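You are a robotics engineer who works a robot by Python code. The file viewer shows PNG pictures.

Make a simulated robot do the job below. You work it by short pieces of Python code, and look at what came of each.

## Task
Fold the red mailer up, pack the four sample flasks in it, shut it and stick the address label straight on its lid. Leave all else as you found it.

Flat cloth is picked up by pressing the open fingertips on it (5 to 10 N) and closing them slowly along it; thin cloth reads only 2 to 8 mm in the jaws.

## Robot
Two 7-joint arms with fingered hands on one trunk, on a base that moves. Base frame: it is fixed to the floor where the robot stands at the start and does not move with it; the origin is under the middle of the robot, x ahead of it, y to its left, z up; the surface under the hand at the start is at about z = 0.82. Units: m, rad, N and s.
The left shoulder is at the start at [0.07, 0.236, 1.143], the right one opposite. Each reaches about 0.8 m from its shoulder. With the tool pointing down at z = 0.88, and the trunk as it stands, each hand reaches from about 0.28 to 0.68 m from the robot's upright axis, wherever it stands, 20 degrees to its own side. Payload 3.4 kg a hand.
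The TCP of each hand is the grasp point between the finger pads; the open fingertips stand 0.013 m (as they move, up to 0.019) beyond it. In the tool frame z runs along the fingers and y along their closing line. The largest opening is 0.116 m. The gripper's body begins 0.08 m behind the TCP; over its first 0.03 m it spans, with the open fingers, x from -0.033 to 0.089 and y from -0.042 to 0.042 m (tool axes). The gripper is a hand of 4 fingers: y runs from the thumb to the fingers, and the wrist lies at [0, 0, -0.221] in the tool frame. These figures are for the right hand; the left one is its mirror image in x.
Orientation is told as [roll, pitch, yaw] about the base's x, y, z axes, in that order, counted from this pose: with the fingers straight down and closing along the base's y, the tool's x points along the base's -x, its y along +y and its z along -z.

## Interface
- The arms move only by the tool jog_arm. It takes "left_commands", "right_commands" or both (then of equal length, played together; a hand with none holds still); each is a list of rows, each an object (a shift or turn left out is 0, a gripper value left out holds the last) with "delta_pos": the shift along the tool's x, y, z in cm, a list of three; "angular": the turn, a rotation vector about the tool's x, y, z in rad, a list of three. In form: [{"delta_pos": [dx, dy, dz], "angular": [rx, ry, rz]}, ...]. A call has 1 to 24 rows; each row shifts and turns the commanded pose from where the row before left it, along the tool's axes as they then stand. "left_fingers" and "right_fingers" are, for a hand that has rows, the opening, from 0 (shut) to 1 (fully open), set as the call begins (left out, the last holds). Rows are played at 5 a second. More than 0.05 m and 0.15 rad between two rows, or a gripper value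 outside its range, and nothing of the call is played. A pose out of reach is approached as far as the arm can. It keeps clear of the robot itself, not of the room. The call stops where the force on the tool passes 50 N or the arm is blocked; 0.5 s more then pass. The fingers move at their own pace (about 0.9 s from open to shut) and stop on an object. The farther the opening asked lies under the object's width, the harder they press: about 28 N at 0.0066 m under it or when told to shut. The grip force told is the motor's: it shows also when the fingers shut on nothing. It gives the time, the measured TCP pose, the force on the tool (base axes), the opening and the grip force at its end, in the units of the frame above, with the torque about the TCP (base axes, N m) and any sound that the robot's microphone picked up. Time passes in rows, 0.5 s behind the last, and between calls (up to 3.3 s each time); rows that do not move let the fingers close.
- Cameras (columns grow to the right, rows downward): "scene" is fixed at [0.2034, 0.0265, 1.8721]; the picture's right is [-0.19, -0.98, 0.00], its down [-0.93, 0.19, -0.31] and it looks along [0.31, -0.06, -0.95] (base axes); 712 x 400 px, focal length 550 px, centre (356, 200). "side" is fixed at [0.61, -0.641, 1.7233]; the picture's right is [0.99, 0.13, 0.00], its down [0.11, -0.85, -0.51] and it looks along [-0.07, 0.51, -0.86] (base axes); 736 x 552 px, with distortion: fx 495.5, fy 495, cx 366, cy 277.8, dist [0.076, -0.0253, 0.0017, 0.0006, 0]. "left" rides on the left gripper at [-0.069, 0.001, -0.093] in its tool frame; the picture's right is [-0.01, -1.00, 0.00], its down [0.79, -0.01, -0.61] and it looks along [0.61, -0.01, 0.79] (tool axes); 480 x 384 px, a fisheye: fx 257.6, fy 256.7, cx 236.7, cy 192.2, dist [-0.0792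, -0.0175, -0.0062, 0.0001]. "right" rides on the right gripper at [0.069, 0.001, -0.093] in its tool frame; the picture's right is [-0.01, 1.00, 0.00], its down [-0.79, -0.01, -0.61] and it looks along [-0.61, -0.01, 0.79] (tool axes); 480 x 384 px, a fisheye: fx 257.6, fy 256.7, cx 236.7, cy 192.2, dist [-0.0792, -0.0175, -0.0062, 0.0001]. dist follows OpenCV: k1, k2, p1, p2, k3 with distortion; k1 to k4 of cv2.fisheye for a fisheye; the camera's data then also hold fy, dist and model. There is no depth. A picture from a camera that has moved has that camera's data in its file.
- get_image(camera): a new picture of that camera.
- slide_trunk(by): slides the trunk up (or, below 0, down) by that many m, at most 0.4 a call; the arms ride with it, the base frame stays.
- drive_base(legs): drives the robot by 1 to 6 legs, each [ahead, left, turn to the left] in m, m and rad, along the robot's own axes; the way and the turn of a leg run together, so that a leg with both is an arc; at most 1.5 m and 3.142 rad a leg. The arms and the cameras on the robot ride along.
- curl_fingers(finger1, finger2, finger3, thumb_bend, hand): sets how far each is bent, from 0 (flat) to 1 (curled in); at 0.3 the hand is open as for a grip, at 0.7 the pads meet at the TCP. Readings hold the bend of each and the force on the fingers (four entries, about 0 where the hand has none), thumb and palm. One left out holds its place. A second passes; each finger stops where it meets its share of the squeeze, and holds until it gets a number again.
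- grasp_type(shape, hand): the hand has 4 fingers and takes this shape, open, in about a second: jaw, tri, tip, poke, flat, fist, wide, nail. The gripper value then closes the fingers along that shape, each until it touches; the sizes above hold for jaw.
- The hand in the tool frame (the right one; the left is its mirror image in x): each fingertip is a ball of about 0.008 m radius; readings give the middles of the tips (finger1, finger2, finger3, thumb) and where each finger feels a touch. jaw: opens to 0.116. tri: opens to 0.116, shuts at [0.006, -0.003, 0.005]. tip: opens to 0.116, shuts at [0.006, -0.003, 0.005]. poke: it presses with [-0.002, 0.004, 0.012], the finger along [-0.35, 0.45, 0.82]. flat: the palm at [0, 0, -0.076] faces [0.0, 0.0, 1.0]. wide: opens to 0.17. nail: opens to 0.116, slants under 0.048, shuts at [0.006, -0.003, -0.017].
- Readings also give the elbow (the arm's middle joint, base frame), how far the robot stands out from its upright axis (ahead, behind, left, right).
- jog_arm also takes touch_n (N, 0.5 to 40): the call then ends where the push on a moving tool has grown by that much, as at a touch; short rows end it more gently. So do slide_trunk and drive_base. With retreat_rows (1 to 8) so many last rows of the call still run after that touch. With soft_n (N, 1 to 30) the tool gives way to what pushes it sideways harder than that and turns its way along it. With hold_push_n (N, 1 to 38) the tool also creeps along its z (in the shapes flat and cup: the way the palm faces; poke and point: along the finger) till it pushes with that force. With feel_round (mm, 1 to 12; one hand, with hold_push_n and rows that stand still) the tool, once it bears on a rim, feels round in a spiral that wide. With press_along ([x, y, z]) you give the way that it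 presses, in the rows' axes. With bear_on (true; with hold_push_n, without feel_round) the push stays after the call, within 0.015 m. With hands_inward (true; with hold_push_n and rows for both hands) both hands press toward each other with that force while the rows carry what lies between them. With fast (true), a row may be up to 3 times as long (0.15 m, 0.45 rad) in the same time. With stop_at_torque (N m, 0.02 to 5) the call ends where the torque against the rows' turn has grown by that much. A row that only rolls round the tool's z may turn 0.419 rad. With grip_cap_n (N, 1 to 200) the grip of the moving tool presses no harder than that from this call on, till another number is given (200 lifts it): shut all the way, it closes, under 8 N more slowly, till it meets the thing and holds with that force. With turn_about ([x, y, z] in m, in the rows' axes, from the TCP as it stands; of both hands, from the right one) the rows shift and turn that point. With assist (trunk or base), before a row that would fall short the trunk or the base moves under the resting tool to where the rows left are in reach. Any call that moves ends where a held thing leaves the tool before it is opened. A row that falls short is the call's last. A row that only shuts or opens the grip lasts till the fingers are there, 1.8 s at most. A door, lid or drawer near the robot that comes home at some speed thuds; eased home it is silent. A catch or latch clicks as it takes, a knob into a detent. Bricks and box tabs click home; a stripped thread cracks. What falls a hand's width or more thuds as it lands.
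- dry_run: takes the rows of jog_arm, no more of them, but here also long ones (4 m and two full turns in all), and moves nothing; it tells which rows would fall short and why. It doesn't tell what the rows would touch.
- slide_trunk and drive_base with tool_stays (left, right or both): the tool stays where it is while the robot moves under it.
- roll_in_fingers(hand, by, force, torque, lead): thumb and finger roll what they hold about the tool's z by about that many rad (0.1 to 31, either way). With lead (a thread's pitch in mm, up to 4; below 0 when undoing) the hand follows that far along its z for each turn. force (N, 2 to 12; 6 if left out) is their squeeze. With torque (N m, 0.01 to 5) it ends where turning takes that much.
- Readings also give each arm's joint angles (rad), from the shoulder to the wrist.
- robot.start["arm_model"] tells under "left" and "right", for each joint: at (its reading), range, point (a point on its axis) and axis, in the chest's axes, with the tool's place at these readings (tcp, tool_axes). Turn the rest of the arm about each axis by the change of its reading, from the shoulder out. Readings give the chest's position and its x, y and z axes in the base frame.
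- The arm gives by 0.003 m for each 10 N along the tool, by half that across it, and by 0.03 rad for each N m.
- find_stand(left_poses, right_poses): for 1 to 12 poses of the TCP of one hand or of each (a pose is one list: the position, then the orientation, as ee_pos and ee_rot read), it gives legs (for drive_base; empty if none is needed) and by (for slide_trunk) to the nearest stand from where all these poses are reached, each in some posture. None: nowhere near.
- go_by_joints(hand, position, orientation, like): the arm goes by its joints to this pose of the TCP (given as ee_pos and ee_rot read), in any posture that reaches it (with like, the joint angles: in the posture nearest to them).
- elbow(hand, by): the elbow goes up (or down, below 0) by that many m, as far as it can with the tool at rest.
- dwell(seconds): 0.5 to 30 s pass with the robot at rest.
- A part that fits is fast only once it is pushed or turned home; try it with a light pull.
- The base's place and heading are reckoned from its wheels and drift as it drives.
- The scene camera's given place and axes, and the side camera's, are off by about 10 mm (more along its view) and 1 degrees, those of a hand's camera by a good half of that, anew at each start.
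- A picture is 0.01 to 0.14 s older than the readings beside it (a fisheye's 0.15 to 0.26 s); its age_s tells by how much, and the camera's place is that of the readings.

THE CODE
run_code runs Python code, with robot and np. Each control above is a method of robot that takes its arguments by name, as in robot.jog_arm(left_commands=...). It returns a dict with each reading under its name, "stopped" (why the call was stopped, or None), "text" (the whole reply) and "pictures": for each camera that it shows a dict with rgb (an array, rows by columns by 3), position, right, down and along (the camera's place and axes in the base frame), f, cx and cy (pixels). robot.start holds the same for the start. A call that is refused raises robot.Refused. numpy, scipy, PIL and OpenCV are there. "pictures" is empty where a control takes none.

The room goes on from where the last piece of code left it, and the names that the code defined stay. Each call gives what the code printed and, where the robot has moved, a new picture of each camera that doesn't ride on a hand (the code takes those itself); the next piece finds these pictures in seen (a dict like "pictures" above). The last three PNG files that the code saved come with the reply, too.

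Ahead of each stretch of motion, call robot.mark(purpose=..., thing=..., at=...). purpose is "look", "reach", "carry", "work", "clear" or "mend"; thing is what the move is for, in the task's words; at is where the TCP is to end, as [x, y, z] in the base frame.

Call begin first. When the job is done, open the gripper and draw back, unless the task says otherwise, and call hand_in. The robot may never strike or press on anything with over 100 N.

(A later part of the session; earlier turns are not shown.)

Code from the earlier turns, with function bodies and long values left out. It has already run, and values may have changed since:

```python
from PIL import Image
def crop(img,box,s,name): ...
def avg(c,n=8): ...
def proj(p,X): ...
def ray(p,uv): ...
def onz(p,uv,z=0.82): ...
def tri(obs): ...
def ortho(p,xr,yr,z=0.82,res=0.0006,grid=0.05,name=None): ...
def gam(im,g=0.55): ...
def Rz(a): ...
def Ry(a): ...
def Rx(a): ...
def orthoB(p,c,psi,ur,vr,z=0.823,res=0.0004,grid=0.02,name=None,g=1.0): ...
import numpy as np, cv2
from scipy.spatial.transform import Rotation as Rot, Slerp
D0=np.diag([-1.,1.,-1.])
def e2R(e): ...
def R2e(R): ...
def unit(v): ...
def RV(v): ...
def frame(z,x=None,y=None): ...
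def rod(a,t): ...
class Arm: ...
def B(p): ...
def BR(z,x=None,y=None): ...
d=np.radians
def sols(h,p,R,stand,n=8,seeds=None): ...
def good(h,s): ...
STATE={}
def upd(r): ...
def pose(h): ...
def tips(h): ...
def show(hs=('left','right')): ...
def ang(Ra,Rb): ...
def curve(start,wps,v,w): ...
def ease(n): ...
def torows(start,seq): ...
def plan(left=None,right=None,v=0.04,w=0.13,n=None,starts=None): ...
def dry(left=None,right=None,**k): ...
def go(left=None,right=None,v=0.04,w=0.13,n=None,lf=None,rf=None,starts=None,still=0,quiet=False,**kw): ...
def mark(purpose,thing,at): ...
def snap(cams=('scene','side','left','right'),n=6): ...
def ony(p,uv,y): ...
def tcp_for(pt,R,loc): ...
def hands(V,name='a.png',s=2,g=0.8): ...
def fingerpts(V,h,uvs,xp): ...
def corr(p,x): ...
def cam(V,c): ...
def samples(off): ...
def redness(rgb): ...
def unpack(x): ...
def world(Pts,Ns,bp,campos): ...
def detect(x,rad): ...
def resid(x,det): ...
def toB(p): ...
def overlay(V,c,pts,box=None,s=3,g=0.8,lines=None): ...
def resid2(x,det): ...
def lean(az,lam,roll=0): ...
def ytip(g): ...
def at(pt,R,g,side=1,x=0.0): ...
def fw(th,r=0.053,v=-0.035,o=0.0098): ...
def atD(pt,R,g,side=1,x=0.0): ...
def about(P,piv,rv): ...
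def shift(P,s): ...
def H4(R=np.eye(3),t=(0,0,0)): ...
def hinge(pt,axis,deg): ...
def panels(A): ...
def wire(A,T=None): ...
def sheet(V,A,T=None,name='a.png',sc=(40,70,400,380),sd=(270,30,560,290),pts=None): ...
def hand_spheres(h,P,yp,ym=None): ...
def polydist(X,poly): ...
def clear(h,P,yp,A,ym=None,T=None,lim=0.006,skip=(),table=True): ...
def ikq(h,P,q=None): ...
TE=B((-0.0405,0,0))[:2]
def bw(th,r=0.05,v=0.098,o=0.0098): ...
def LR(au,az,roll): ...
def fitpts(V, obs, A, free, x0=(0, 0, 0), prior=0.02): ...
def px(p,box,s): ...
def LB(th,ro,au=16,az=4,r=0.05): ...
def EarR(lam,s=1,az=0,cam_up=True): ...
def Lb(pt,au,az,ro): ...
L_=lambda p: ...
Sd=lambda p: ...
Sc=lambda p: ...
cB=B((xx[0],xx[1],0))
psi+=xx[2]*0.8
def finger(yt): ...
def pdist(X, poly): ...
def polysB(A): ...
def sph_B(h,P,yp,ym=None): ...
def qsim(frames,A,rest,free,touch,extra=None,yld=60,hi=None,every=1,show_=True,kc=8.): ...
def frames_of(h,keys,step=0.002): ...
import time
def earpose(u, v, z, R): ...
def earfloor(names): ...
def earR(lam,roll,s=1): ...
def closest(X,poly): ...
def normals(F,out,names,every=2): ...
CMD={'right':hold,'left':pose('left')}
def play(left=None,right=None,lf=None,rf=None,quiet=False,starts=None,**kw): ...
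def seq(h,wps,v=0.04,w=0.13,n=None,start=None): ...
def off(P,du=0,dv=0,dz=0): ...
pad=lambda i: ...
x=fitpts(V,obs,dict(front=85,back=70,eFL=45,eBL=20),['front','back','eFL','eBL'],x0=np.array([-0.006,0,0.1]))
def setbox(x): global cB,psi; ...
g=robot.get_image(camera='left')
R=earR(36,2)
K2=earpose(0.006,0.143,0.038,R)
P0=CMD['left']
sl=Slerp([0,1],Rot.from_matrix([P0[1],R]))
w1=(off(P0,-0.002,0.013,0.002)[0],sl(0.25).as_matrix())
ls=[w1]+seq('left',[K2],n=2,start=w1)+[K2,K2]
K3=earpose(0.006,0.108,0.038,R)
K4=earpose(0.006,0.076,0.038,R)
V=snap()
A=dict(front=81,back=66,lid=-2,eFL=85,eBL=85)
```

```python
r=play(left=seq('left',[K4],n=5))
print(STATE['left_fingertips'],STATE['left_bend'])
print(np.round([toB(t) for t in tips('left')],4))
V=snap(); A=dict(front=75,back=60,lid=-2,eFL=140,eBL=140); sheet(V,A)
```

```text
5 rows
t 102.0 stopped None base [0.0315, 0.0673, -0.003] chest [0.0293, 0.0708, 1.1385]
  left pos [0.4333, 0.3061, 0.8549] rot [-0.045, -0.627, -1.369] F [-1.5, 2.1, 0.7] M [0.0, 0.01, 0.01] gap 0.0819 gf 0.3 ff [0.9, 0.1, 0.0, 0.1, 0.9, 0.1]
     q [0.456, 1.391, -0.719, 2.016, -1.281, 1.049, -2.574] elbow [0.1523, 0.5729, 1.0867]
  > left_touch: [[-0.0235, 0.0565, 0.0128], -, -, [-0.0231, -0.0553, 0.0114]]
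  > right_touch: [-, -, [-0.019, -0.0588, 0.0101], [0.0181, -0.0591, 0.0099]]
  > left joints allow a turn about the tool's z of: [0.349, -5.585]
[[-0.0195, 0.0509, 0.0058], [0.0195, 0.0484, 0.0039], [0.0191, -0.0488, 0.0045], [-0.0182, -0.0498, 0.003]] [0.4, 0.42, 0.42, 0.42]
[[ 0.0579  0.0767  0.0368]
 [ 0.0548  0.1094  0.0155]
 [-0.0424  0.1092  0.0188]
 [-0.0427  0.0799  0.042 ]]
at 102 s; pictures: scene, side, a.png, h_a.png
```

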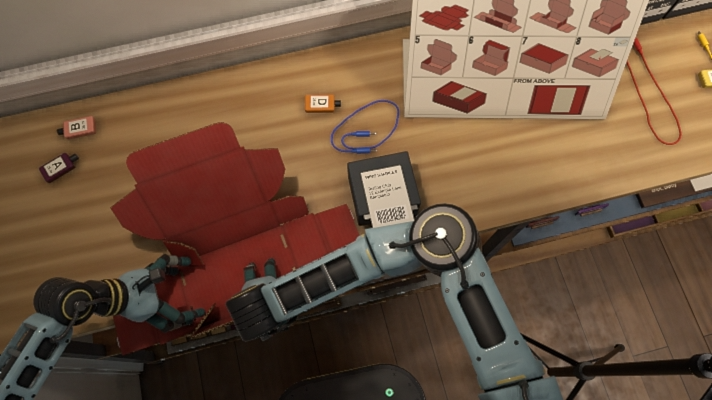

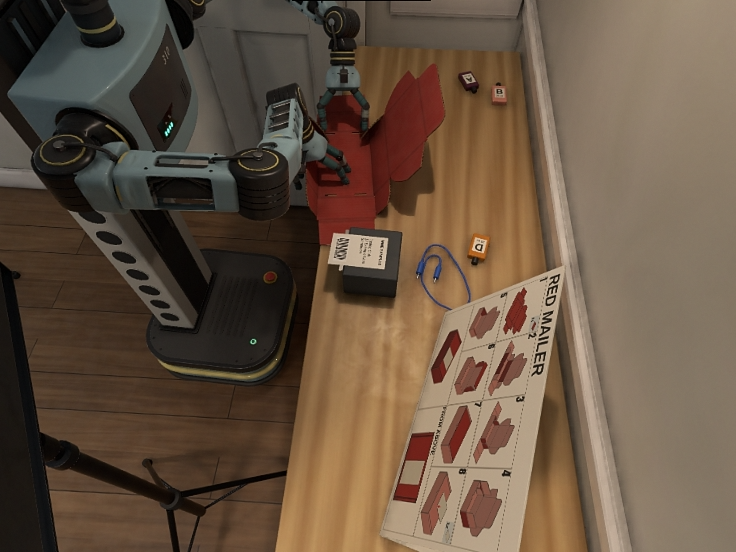

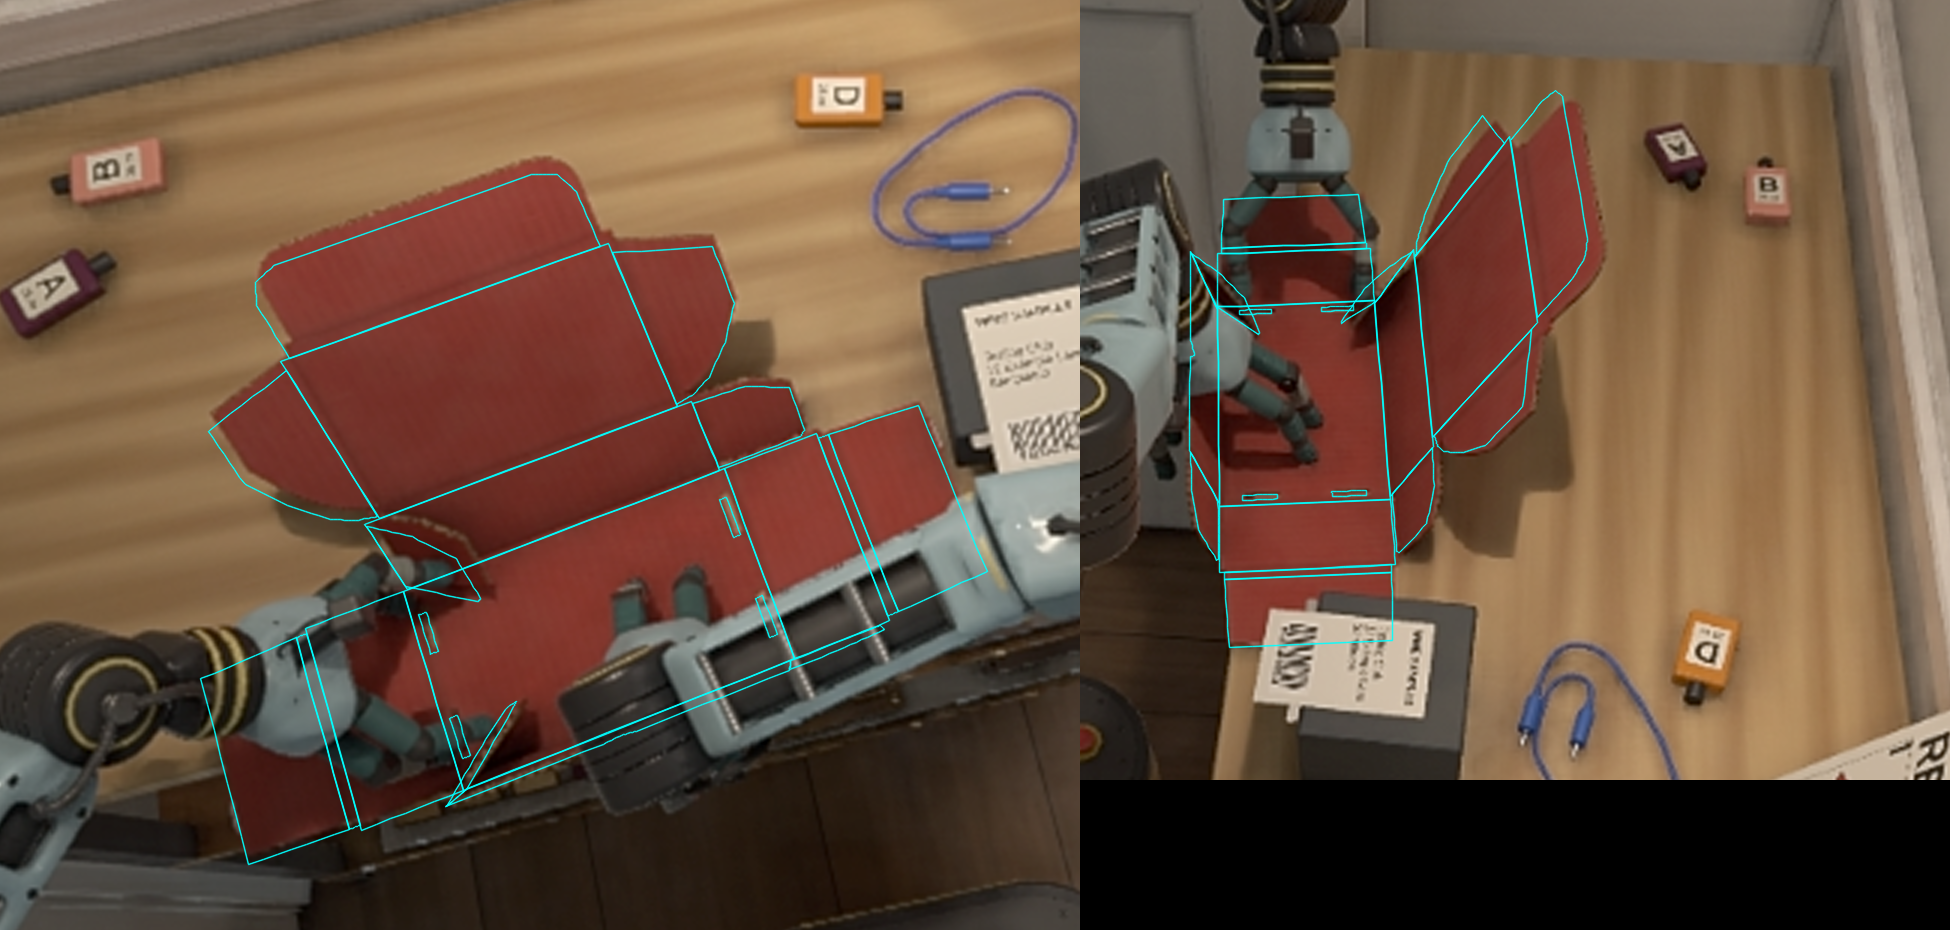

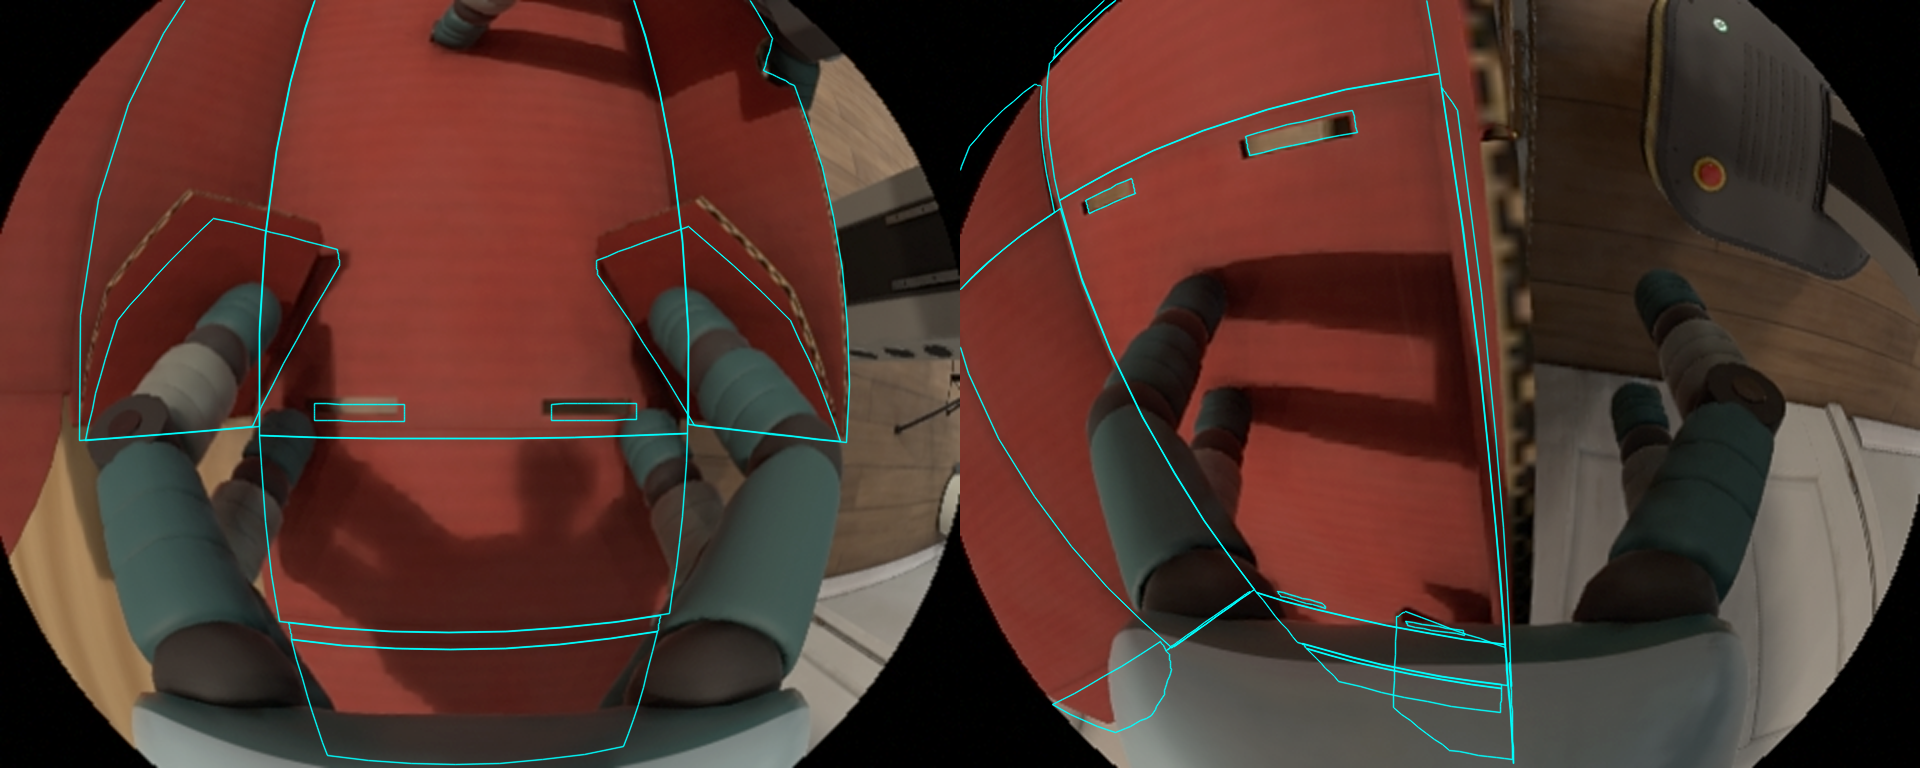

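```python
obs=[('left','floor',(35,101.5),(177.5,203)),('left','floor',(-35,101.5),(293.5,204)),('right','floor',(35,-101.5),(73.5,98.5)),('right','floor',(-35,-101.5),(168.5,68)),
('left','eBL',(113,167),(95,96)),('left','eBL',(74,167),(160,112)),('left','eBL',(127,141),(53,142)),
('left','eFL',(-74,167),(299,118)),('left','eFL',(-113,167),(351,100)),('left','eFL',(-127,141),(395,148)),
('scene','t2R',(60.5,-243),px((920,402),(40,70,400,380),3)),('scene','t2L',(-60.5,243),px((252,861),(40,70,400,380),3))]
x=fitpts(V,obs,dict(front=75,back=58,eFL=148,eBL=148),['front','back','eFL','eBL'])
print(np.array(robot.start['arm_model']['left']['range']).round(2))
Image.fromarray(np.hstack([cv2.resize(crop(V['side'],(230,0,430,200),4),(800,800)) if False else overlay(V,'side',None,(200,0,420,260),3.5)])).save('a.png')
```

```text
pose [ 0.0006 -0.0021 -0.012 ] {'front': np.float64(75.5), 'back': np.float64(59.7), 'eFL': np.float64(147.6), 'eBL': np.float64(148.7)} res [-2.5 -1.6  1.3 -1.3 -1.9 -3.8 -1.7 -5.2  2.  -0.4 -3.9  0.1  0.7  4.7
  5.2  1.7 -2.   1.7 -0.   2.7  0.7  1.2 -1.2 -1.4]
[[-1.15  2.97]
 [-0.4   2.57]
 [-2.57  2.57]
 [ 0.03  2.51]
 [-2.86  2.86]
 [-2.01  2.01]
 [-3.    3.  ]]
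Traceback (most recent call last):
  File "code68", line 7, in <module>
    Image.fromarray(np.hstack([cv2.resize(crop(V['side'],(230,0,430,200),4),(800,800)) if False else overlay(V,'side',None,(200,0,420,260),3.5)])).save('a.png')
                                                                                                     ~~~~~~~^^^^^^^^^^^^^^^^^^^^^^^^^^^^^^^^^^^
  File "code16", line 12, in overlay
    if box: im=im[box[1]*s:box[3]*s,box[0]*s:box[2]*s]
               ~~^^^^^^^^^^^^^^^^^^^^^^^^^^^^^^^^^^^^^
TypeError: slice indices must be integers or None or have an __index__ method
at 102 s; pictures: none, as the robot has not moved
```

```python
setbox(np.array([0.0003,-0.001,-0.006]))
src=r'''
def rollR(lam,beta,s=1): return Rz(psi)@RV([-s*d(lam),0,0])@RV([0,-d(beta),0])@D0
def thumbpose(u,v,z,lam,beta,yt=0.033,s=1):
    # inner-far fingertip at box point (v given for the left side; mirrored for s=-1)
    R=rollR(lam,beta,s); return (B([u,s*v,z])-R@np.array([-0.019,-s*yt,0.005]),R)
def edgepts(poly,step=0.004,ins=0.0015):
    c=poly.mean(0); P=poly+ (c-poly)/np.linalg.norm(c-poly,axis=1)[:,None]*ins*1.3; o=[]
    for a,b in zip(P,np.roll(P,-1,0)):
        n=max(1,int(round(np.linalg.norm(b-a)/step))); o+= [a+(b-a)*t for t in np.arange(n)/n]
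    return np.array(o)
def sidecontacts(n):
    def f(a,Pn):
        X=np.vstack([edgepts(Pn['eF'+n]),edgepts(Pn['eB'+n])]); o=[]
        X=X[np.abs(X[:,0])<0.0635] if False else X
        for k in ('s','t1','t2'):
            pen=np.maximum(0.0028-pdist(X,Pn[k+n]),0); m=len(X)//2; o+=[pen[:m].max(),pen[m:].max()]
        o+=[max(0.0005-Pn['eF'+n][:,2].min(),0),max(0.0005-Pn['eB'+n][:,2].min(),0),max(-0.0005-Pn['t2'+n][:,2].min(),0) if a['s'+n]>45 else 0]
        return np.array(o)
    return f
'''
open('lib6.py','w').write(src); exec(src)
A=dict(front=80,back=63,lid=-2,eFL=85,eBL=85)
S=[(-0.030,0.215,-0.030,12,52),(-0.025,0.213,0.010,18,50),(-0.015,0.205,0.050,32,42),(0.0,0.170,0.090,52,24),(0.007,0.115,0.103,60,8),(0.007,0.075,0.095,47,5),(0.007,0.062,0.076,30,5),(0.007,0.0545,0.055,13,5),(0.007,0.0525,0.042,0,5)]
KP=[thumbpose(*s) for s in S]
q=None
for P in KP:
    q,e,el,wr=ikq('left',P,q); print(np.round(q,2),round(e,4),np.round(el,3),np.round(wr,3),clear('left',P,0.033,A,skip=('sL','t1L','t2L')))
F=frames_of('left',[(P,0.033) for P in KP],step=0.003)
t0=time.time()
out,rest=qsim(F,A,A,['sL','t1L','t2L','front','eFL','back','eBL'],['sL','t1L','t2L'],sidecontacts('L'),every=4,hi=dict(front=135,back=135),kc=4.)
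print(time.time()-t0)
```

```text
box [0.4443 0.2094 0.823 ] 0.175
[ 0.42  1.77 -1.64  2.34 -0.87 -0.79 -2.19] 0.0 [0.084 0.58  1.161] [0.18  0.44  0.908] 
[ 0.47  1.93 -1.6   2.42 -0.88 -0.62 -2.05] 0.0001 [0.065 0.572 1.2  ] [0.187 0.453 0.948] 
[ 0.83  2.08 -1.71  2.4  -1.22 -0.13 -1.51] 0.0001 [0.014 0.559 1.209] [0.212 0.488 0.988] 
[ 1.55  2.04 -2.02  2.19 -0.78  0.63 -1.7 ] 0.0 [-0.003  0.562  1.128] [0.276 0.532 1.01 ] 
[ 1.62  1.76 -2.05  2.03 -0.58  0.84 -1.7 ] 0.0 [0.07  0.579 1.124] [0.345 0.52  1.008] 
[ 1.58  1.66 -1.89  2.15 -0.98  0.81 -1.24] 0.0 [0.1   0.581 1.13 ] [0.368 0.461 1.047] f2t-eFL:-2
[ 1.59  1.53 -1.82  2.24 -1.4   0.95 -0.78] 0.0001 [0.135 0.578 1.133] [0.378 0.403 1.076] f2t-eFL:-2 f1t-eBL:6
[ 1.62  1.32 -1.81  2.26 -1.66  1.18 -0.45] 0.0 [0.19  0.565 1.137] [0.389 0.339 1.089] f2d-eFL:5 f2t-eFL:-1 f1t-eBL:4
[ 1.64  1.13 -1.83  2.23 -1.75  1.38 -0.28] 0.0 [0.238 0.542 1.142] [0.398 0.288 1.089] f2d-eFL:3 f2t-eFL:-1 f1t-eBL:5
0 sL=-5 t1L=9 t2L=9 front=80 eFL=85 back=63 eBL=85 | thd-t2L 92.6N
4 sL=-9 t1L=7 t2L=9 front=80 eFL=85 back=63 eBL=85 | thd-t2L 72.2N
8 sL=-5 t1L=6 t2L=7 front=80 eFL=85 back=63 eBL=85 | tht-t2L 46.8N
12 sL=3 t1L=4 t2L=4 front=80 eFL=85 back=63 eBL=85 | tht-t2L 45.9N
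16 sL=10 t1L=1 t2L=0 front=80 eFL=85 back=63 eBL=85 | tht-t2L 44.9N
20 sL=20 t1L=-5 t2L=-7 front=80 eFL=85 back=63 eBL=85 | tht-t2L 47.1N
24 sL=32 t1L=-12 t2L=-17 front=80 eFL=85 back=63 eBL=85 | thd-t2L 53.3N
28 sL=45 t1L=-19 t2L=-27 front=80 eFL=85 back=63 eBL=85 | thd-t2L 65.2N
32 sL=58 t1L=-24 t2L=-36 front=80 eFL=85 back=63 eBL=85 | thd-t2L 81.2N
36 sL=62 t1L=-8 t2L=-21 front=80 eFL=85 back=63 eBL=85 | thp-t2L 1.0N
40 sL=38 t1L=14 t2L=11 front=80 eFL=85 back=63 eBL=85 | f3d-t2L 0.6N
44 sL=38 t1L=16 t2L=14 front=80 eFL=85 back=63 eBL=85 | f3p-t2L 0.6N
48 sL=42 t1L=16 t2L=14 front=80 eFL=85 back=63 eBL=85 | f3p-t2L 0.7N
52 sL=48 t1L=12 t2L=9 front=80 eFL=85 back=63 eBL=85 | f3t-t2L 0.9N
56 sL=52 t1L=14 t2L=10 front=80 eFL=85 back=63 eBL=85 | f3t-t2L 1.0N
60 sL=55 t1L=16 t2L=12 front=80 eFL=85 back=63 eBL=85 | f3t-t2L 1.1N
64 sL=58 t1L=19 t2L=14 front=80 eFL=85 back=63 eBL=85 | f3t-t2L 1.2N
68 sL=62 t1L=20 t2L=16 front=80 eFL=85 back=63 eBL=85 | f3t-t2L 1.3N
72 sL=65 t1L=23 t2L=18 front=80 eFL=85 back=63 eBL=85 | f3t-t2L 1.4N
76 sL=67 t1L=26 t2L=21 front=80 eFL=85 back=63 eBL=85 | f3t-t2L 1.5N
80 sL=65 t1L=33 t2L=27 front=80 eFL=85 back=63 eBL=85 | f3t-t2L 1.6N
84 sL=56 t1L=42 t2L=38 front=80 eFL=85 back=63 eBL=85 | f3t-t2L 1.5N
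88 sL=62 t1L=40 t2L=35 front=80 eFL=85 back=63 eBL=85 | f2t-sL 0.2N, f3t-t2L 1.4N
92 sL=68 t1L=40 t2L=35 front=80 eFL=85 back=63 eBL=85 | f2t-sL 0.4N, f3t-t2L 1.4N
96 sL=75 t1L=39 t2L=34 front=80 eFL=86 back=63 eBL=85 | f2t-sL 0.4N, f3t-t2L 1.5N, X0 0.0N
100 sL=83 t1L=38 t2L=33 front=80 eFL=88 back=63 eBL=86 | f2t-sL 0.4N, f3t-t2L 1.5N, X0 0.0N
104 sL=91 t1L=35 t2L=31 front=80 eFL=92 back=63 eBL=95 | f2t-sL 1.3N, f3t-t2L 1.4N, X0 0.5N
108 sL=91 t1L=40 t2L=37 front=80 eFL=91 back=64 eBL=96 | f2t-sL 1.2N, f3t-t2L 1.7N, X5 0.5N
112 sL=91 t1L=44 t2L=43 front=80 eFL=91 back=67 eBL=96 | f2t-sL 1.5N, f3t-t2L 1.9N, X5 1.1N
116 sL=91 t1L=48 t2L=48 front=80 eFL=91 back=70 eBL=96 | f2t-sL 1.9N, f3t-t2L 2.1N, X5 1.2N
120 sL=90 t1L=53 t2L=53 front=80 eFL=90 back=72 eBL=95 | f2t-sL 1.7N, f3t-t2L 2.1N, X5 1.2N
124 sL=90 t1L=56 t2L=57 front=80 eFL=90 back=74 eBL=95 | f2t-sL 2.0N, f3t-t2L 2.1N, X3 1.1N
128 sL=89 t1L=59 t2L=61 front=80 eFL=90 back=75 eBL=94 | f2t-sL 2.2N, f3t-t2L 2.1N, X3 1.3N
132 sL=89 t1L=59 t2L=67 front=80 eFL=90 back=75 eBL=94 | f2t-sL 2.2N, f3t-t2L 2.0N, X3 1.4N
133 sL=90 t1L=59 t2L=69 front=80 eFL=90 back=75 eBL=94 | f1t-sL 2.3N, f3t-t2L 2.0N, X3 1.4N
66.14941596984863
at 102 s; pictures: none, as the robot has not moved
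```

```python
R=CMD['left'][1]
E1=earpose(-0.004,0.160,0.050,R)
E1a=earpose(0.006,0.115,0.040,R)
mark('reach','red mailer: left side panel',E1[0])
r=play(left=seq('left',[E1a,E1],n=5))
V=snap(); A=dict(front=80,back=63,lid=-2,eFL=85,eBL=85); sheet(V,A)
```

```text
5 rows
t 103.4 stopped stopped in row 5 (left hand): the held thing left the tool; the commanded pose is now the measured one base [0.0316, 0.0674, -0.003] chest [0.0334, 0.0712, 1.1391]
  left pos [0.4258, 0.3564, 0.8588] rot [-0.046, -0.628, -1.368] F [-0.4, 0.1, 0.3] M [0.05, 0.02, 0.0] gap 0.0813 gf 0.0 ff [0.0, 0.0, 0.0, 0.0, 0.1, 0.0]
     q [0.387, 1.548, -0.695, 1.967, -1.089, 1.026, -2.782] elbow [0.1292, 0.5778, 1.126]
  > right_touch: [-, -, [-0.0185, -0.0567, 0.0121], [0.0179, -0.0548, 0.012]]
  > left joints allow a turn about the tool's z of: [0.175, -5.76]
  > stopped in row 5 (left hand): the held thing left the tool; the commanded pose is now the measured one
at 103 s; pictures: scene, side, a.png, h_a.png
```

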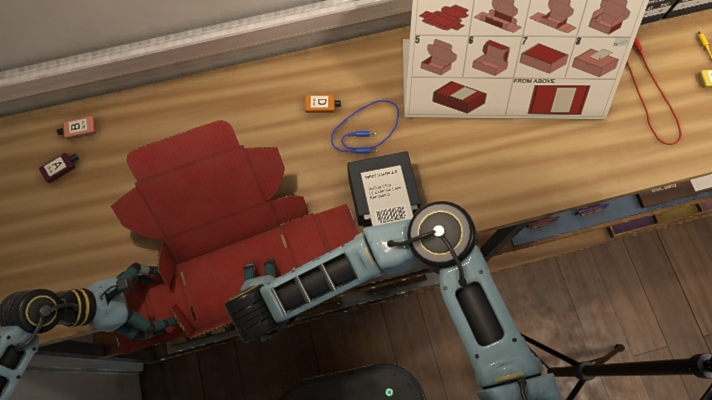

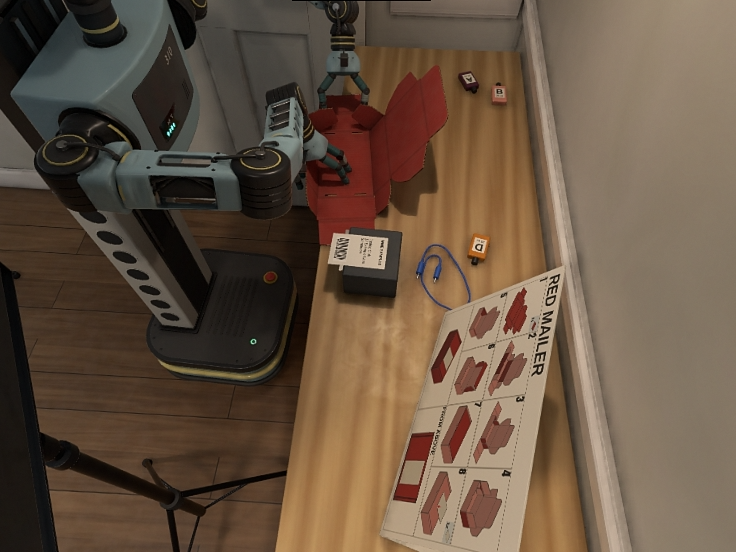

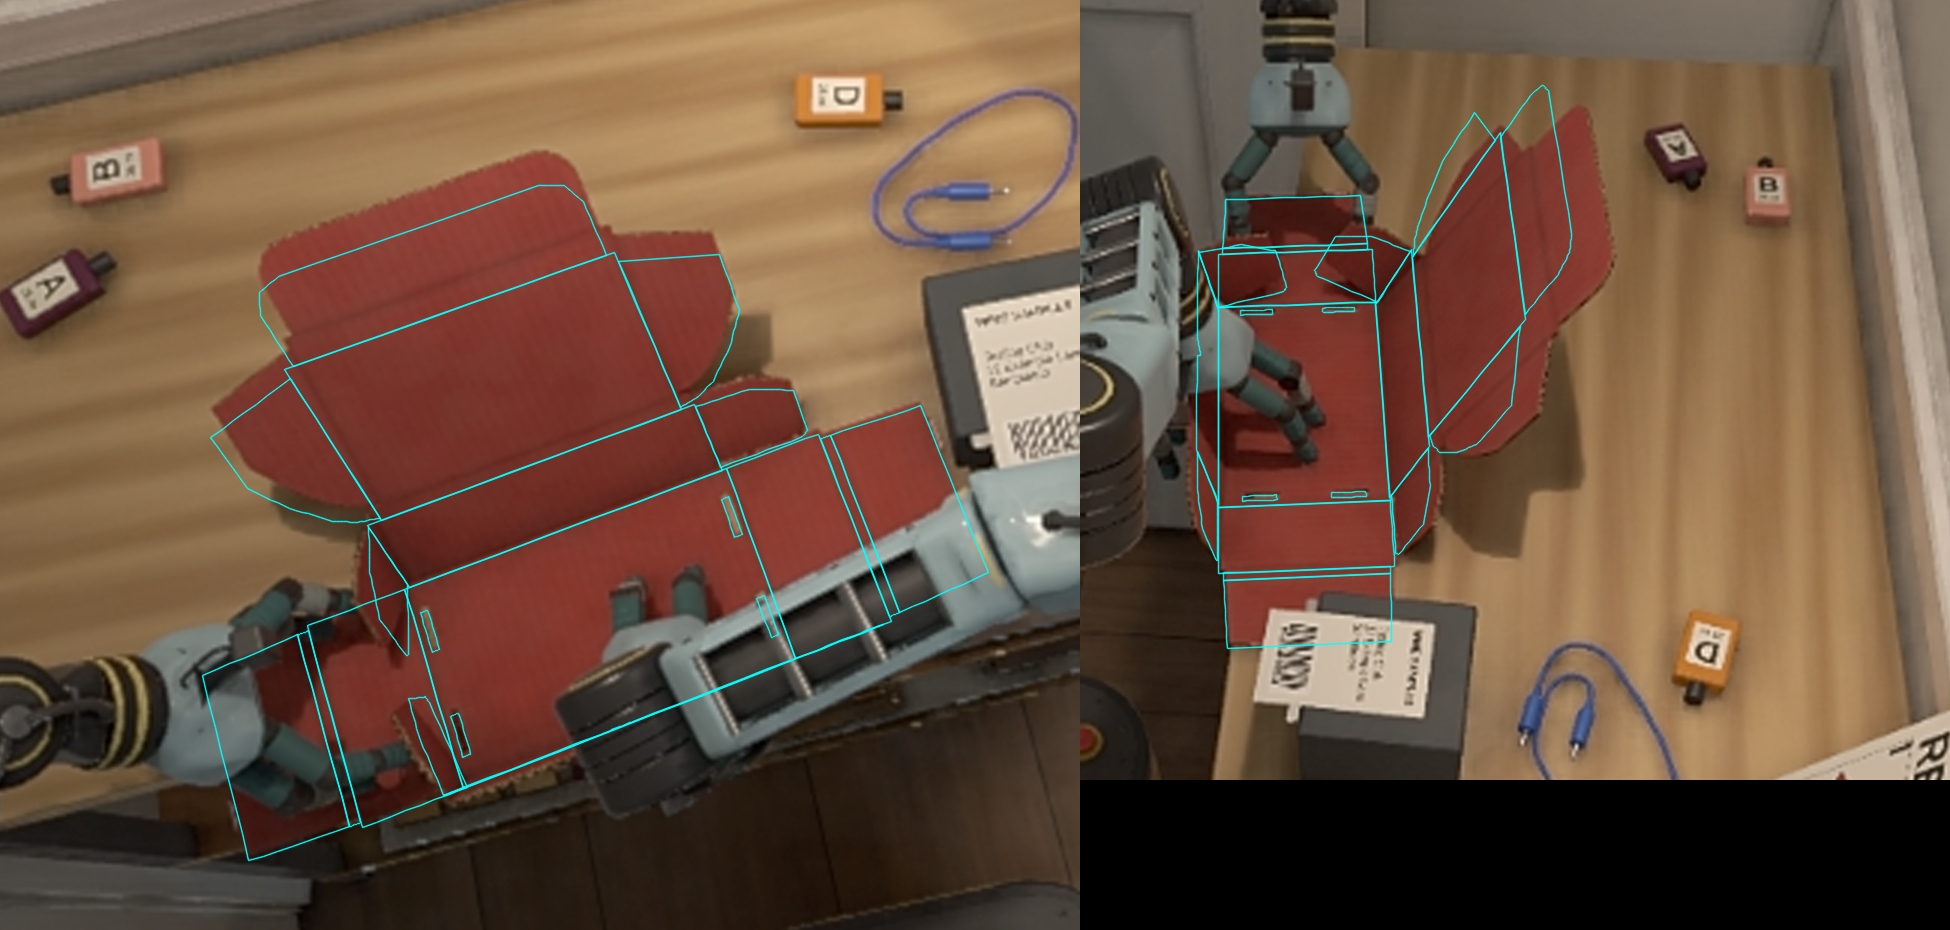

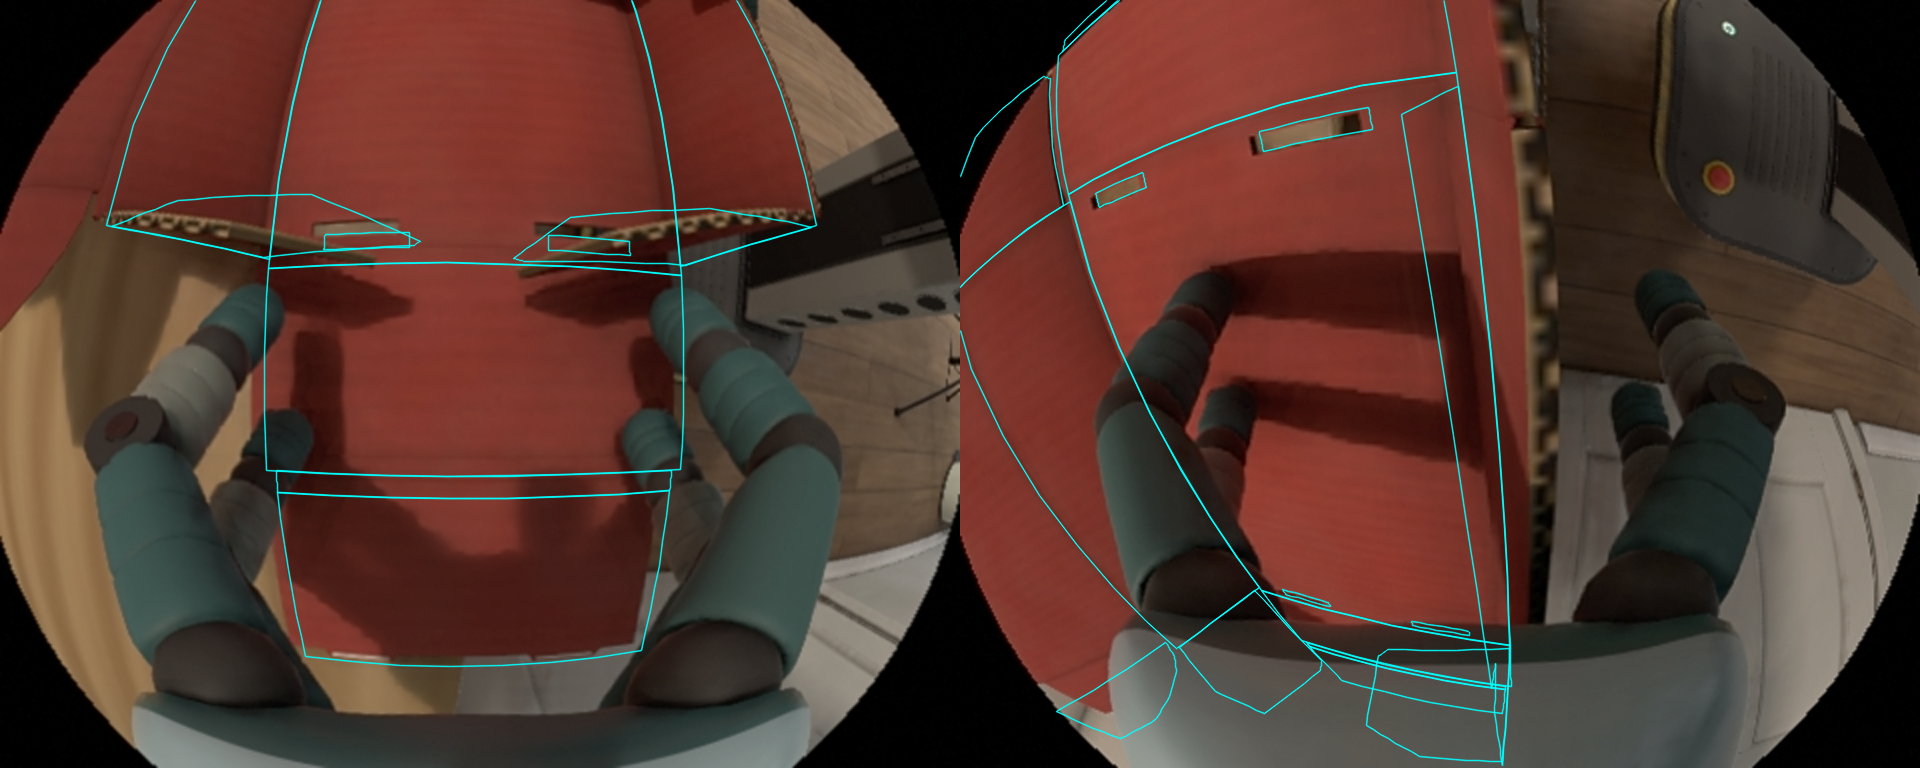

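```python
print(STATE['text'])
hands(V,'a.png',s=2)
print(np.round([toB(t) for t in tips('left')],4)); print(np.round([toB(t) for t in tips('right')],4))
obs=[('left','floor',(35,101.5),(177.5,113.5)),('right','floor',(35,-101.5),(78.5,95.5)),('right','floor',(-35,-101.5),(173,66)),
('scene','t2R',(60.5,-243),px((920,402),(40,70,400,380),3)),('scene','t2L',(-60.5,243),px((250,861),(40,70,400,380),3)),
('scene','dustL',(234,152.5),px((212,407),(40,70,400,380),3)),('scene','dustR',(234,-152.5),px((711,232),(40,70,400,380),3)),
('left','eBL',(70,163),(187,130)),('left','eBL',(129,106),(53,107)),('left','eFL',(-70,163),(260,137)),('left','eFL',(-129,106),(409,106))]
x=fitpts(V,obs,dict(front=75,back=58,lid=-2,eFL=72,eBL=72),['front','back','eFL','eBL'])
A=dict(zip(['front','back','eFL','eBL'],x[3:]),lid=-2)
sheet(V,A,H4(Rz(psi+x[2]),B((x[0],x[1],0))),name='b.png')
```

```text
t: 103.4
left_ee_pos: [0.4258, 0.3564, 0.8588]
left_ee_rot: [-0.046, -0.628, -1.368]
left_wrist_force: [-0.4, 0.1, 0.3]
left_moment: [0.05, 0.02, 0.0]
left_finger_gap: 0.0813
left_grasp_force: 0.0
left_shape: wide
left_bend: [0.41, 0.42, 0.41, 0.42]
left_finger forces: [0.0, 0.0, 0.0, 0.0, 0.1, 0.0]
left_fingertips: [[-0.0189, 0.05, 0.004], [0.0195, 0.0484, 0.0039], [0.0191, -0.0498, 0.005], [-0.0182, -0.0498, 0.003]]
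left_joint angles: [0.387, 1.548, -0.695, 1.967, -1.089, 1.026, -2.782]
left_elbow: [0.1292, 0.5778, 1.126]
right_ee_pos: [0.4034, 0.1626, 0.82]
right_ee_rot: [-0.276, 0.0, 1.605]
right_wrist_force: [-0.3, -0.9, 5.5]
right_moment: [-0.05, -0.33, -0.06]
right_finger_gap: 0.1046
right_grasp_force: 0.0
right_shape: jaw
right_bend: [0.34, 0.34, 0.35, 0.34]
right_finger forces: [0.0, 0.1, 1.3, 0.0, 4.5, 0.0]
right_fingertips: [[0.0188, 0.0595, 0.0035], [-0.0193, 0.0605, 0.0046], [-0.0193, -0.058, 0.0059], [0.0176, -0.0568, 0.0063]]
right_touch: [-, -, [-0.0185, -0.0567, 0.0121], [0.0179, -0.0548, 0.012]]
right_joint angles: [1.527, -0.028, -1.862, 1.733, -1.946, 1.349, 1.815]
right_elbow: [0.3738, -0.1331, 1.1188]
left joints allow a turn about the tool's z of: [0.175, -5.76]
trunk travel left (down, up): [-0.646, 0.294]
robot x, y, heading: [0.0316, 0.0674, -0.003]
stands out: [0.465, 0.263, 0.572, 0.292]
chest position: [0.0334, 0.0712, 1.1391]
chest axes: [[1.0, -0.0006, -0.0024], [0.0006, 1.0, -0.0014], [0.0024, 0.0014, 1.0]]
stopped in row 5 (left hand): the held thing left the tool; the commanded pose is now the measured one
[[ 0.0576  0.1304  0.0418]
 [ 0.0552  0.1615  0.0194]
 [-0.043   0.1605  0.0224]
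 [-0.0421  0.1315  0.0459]]
[[-0.1068 -0.0496 -0.0226]
 [-0.1021 -0.0118 -0.0239]
 [ 0.0111 -0.0279  0.0071]
 [ 0.0049 -0.0643  0.0064]]
pose [ 0.0013 -0.0022 -0.0088] {'front': np.float64(76.2), 'back': np.float64(55.4), 'eFL': np.float64(78.0), 'eBL': np.float64(76.7)} res [ 1.1  1.7 -2.7 -3.5 -1.  -5.3  1.3  0.9 -0.3 -2.6  1.4  0.   1.9  0.2
  2.2  0.5 -3.6  4.7  1.1 -0.2 -3.4  5. ]
at 103 s; pictures: a.png, b.png, h_b.png
```

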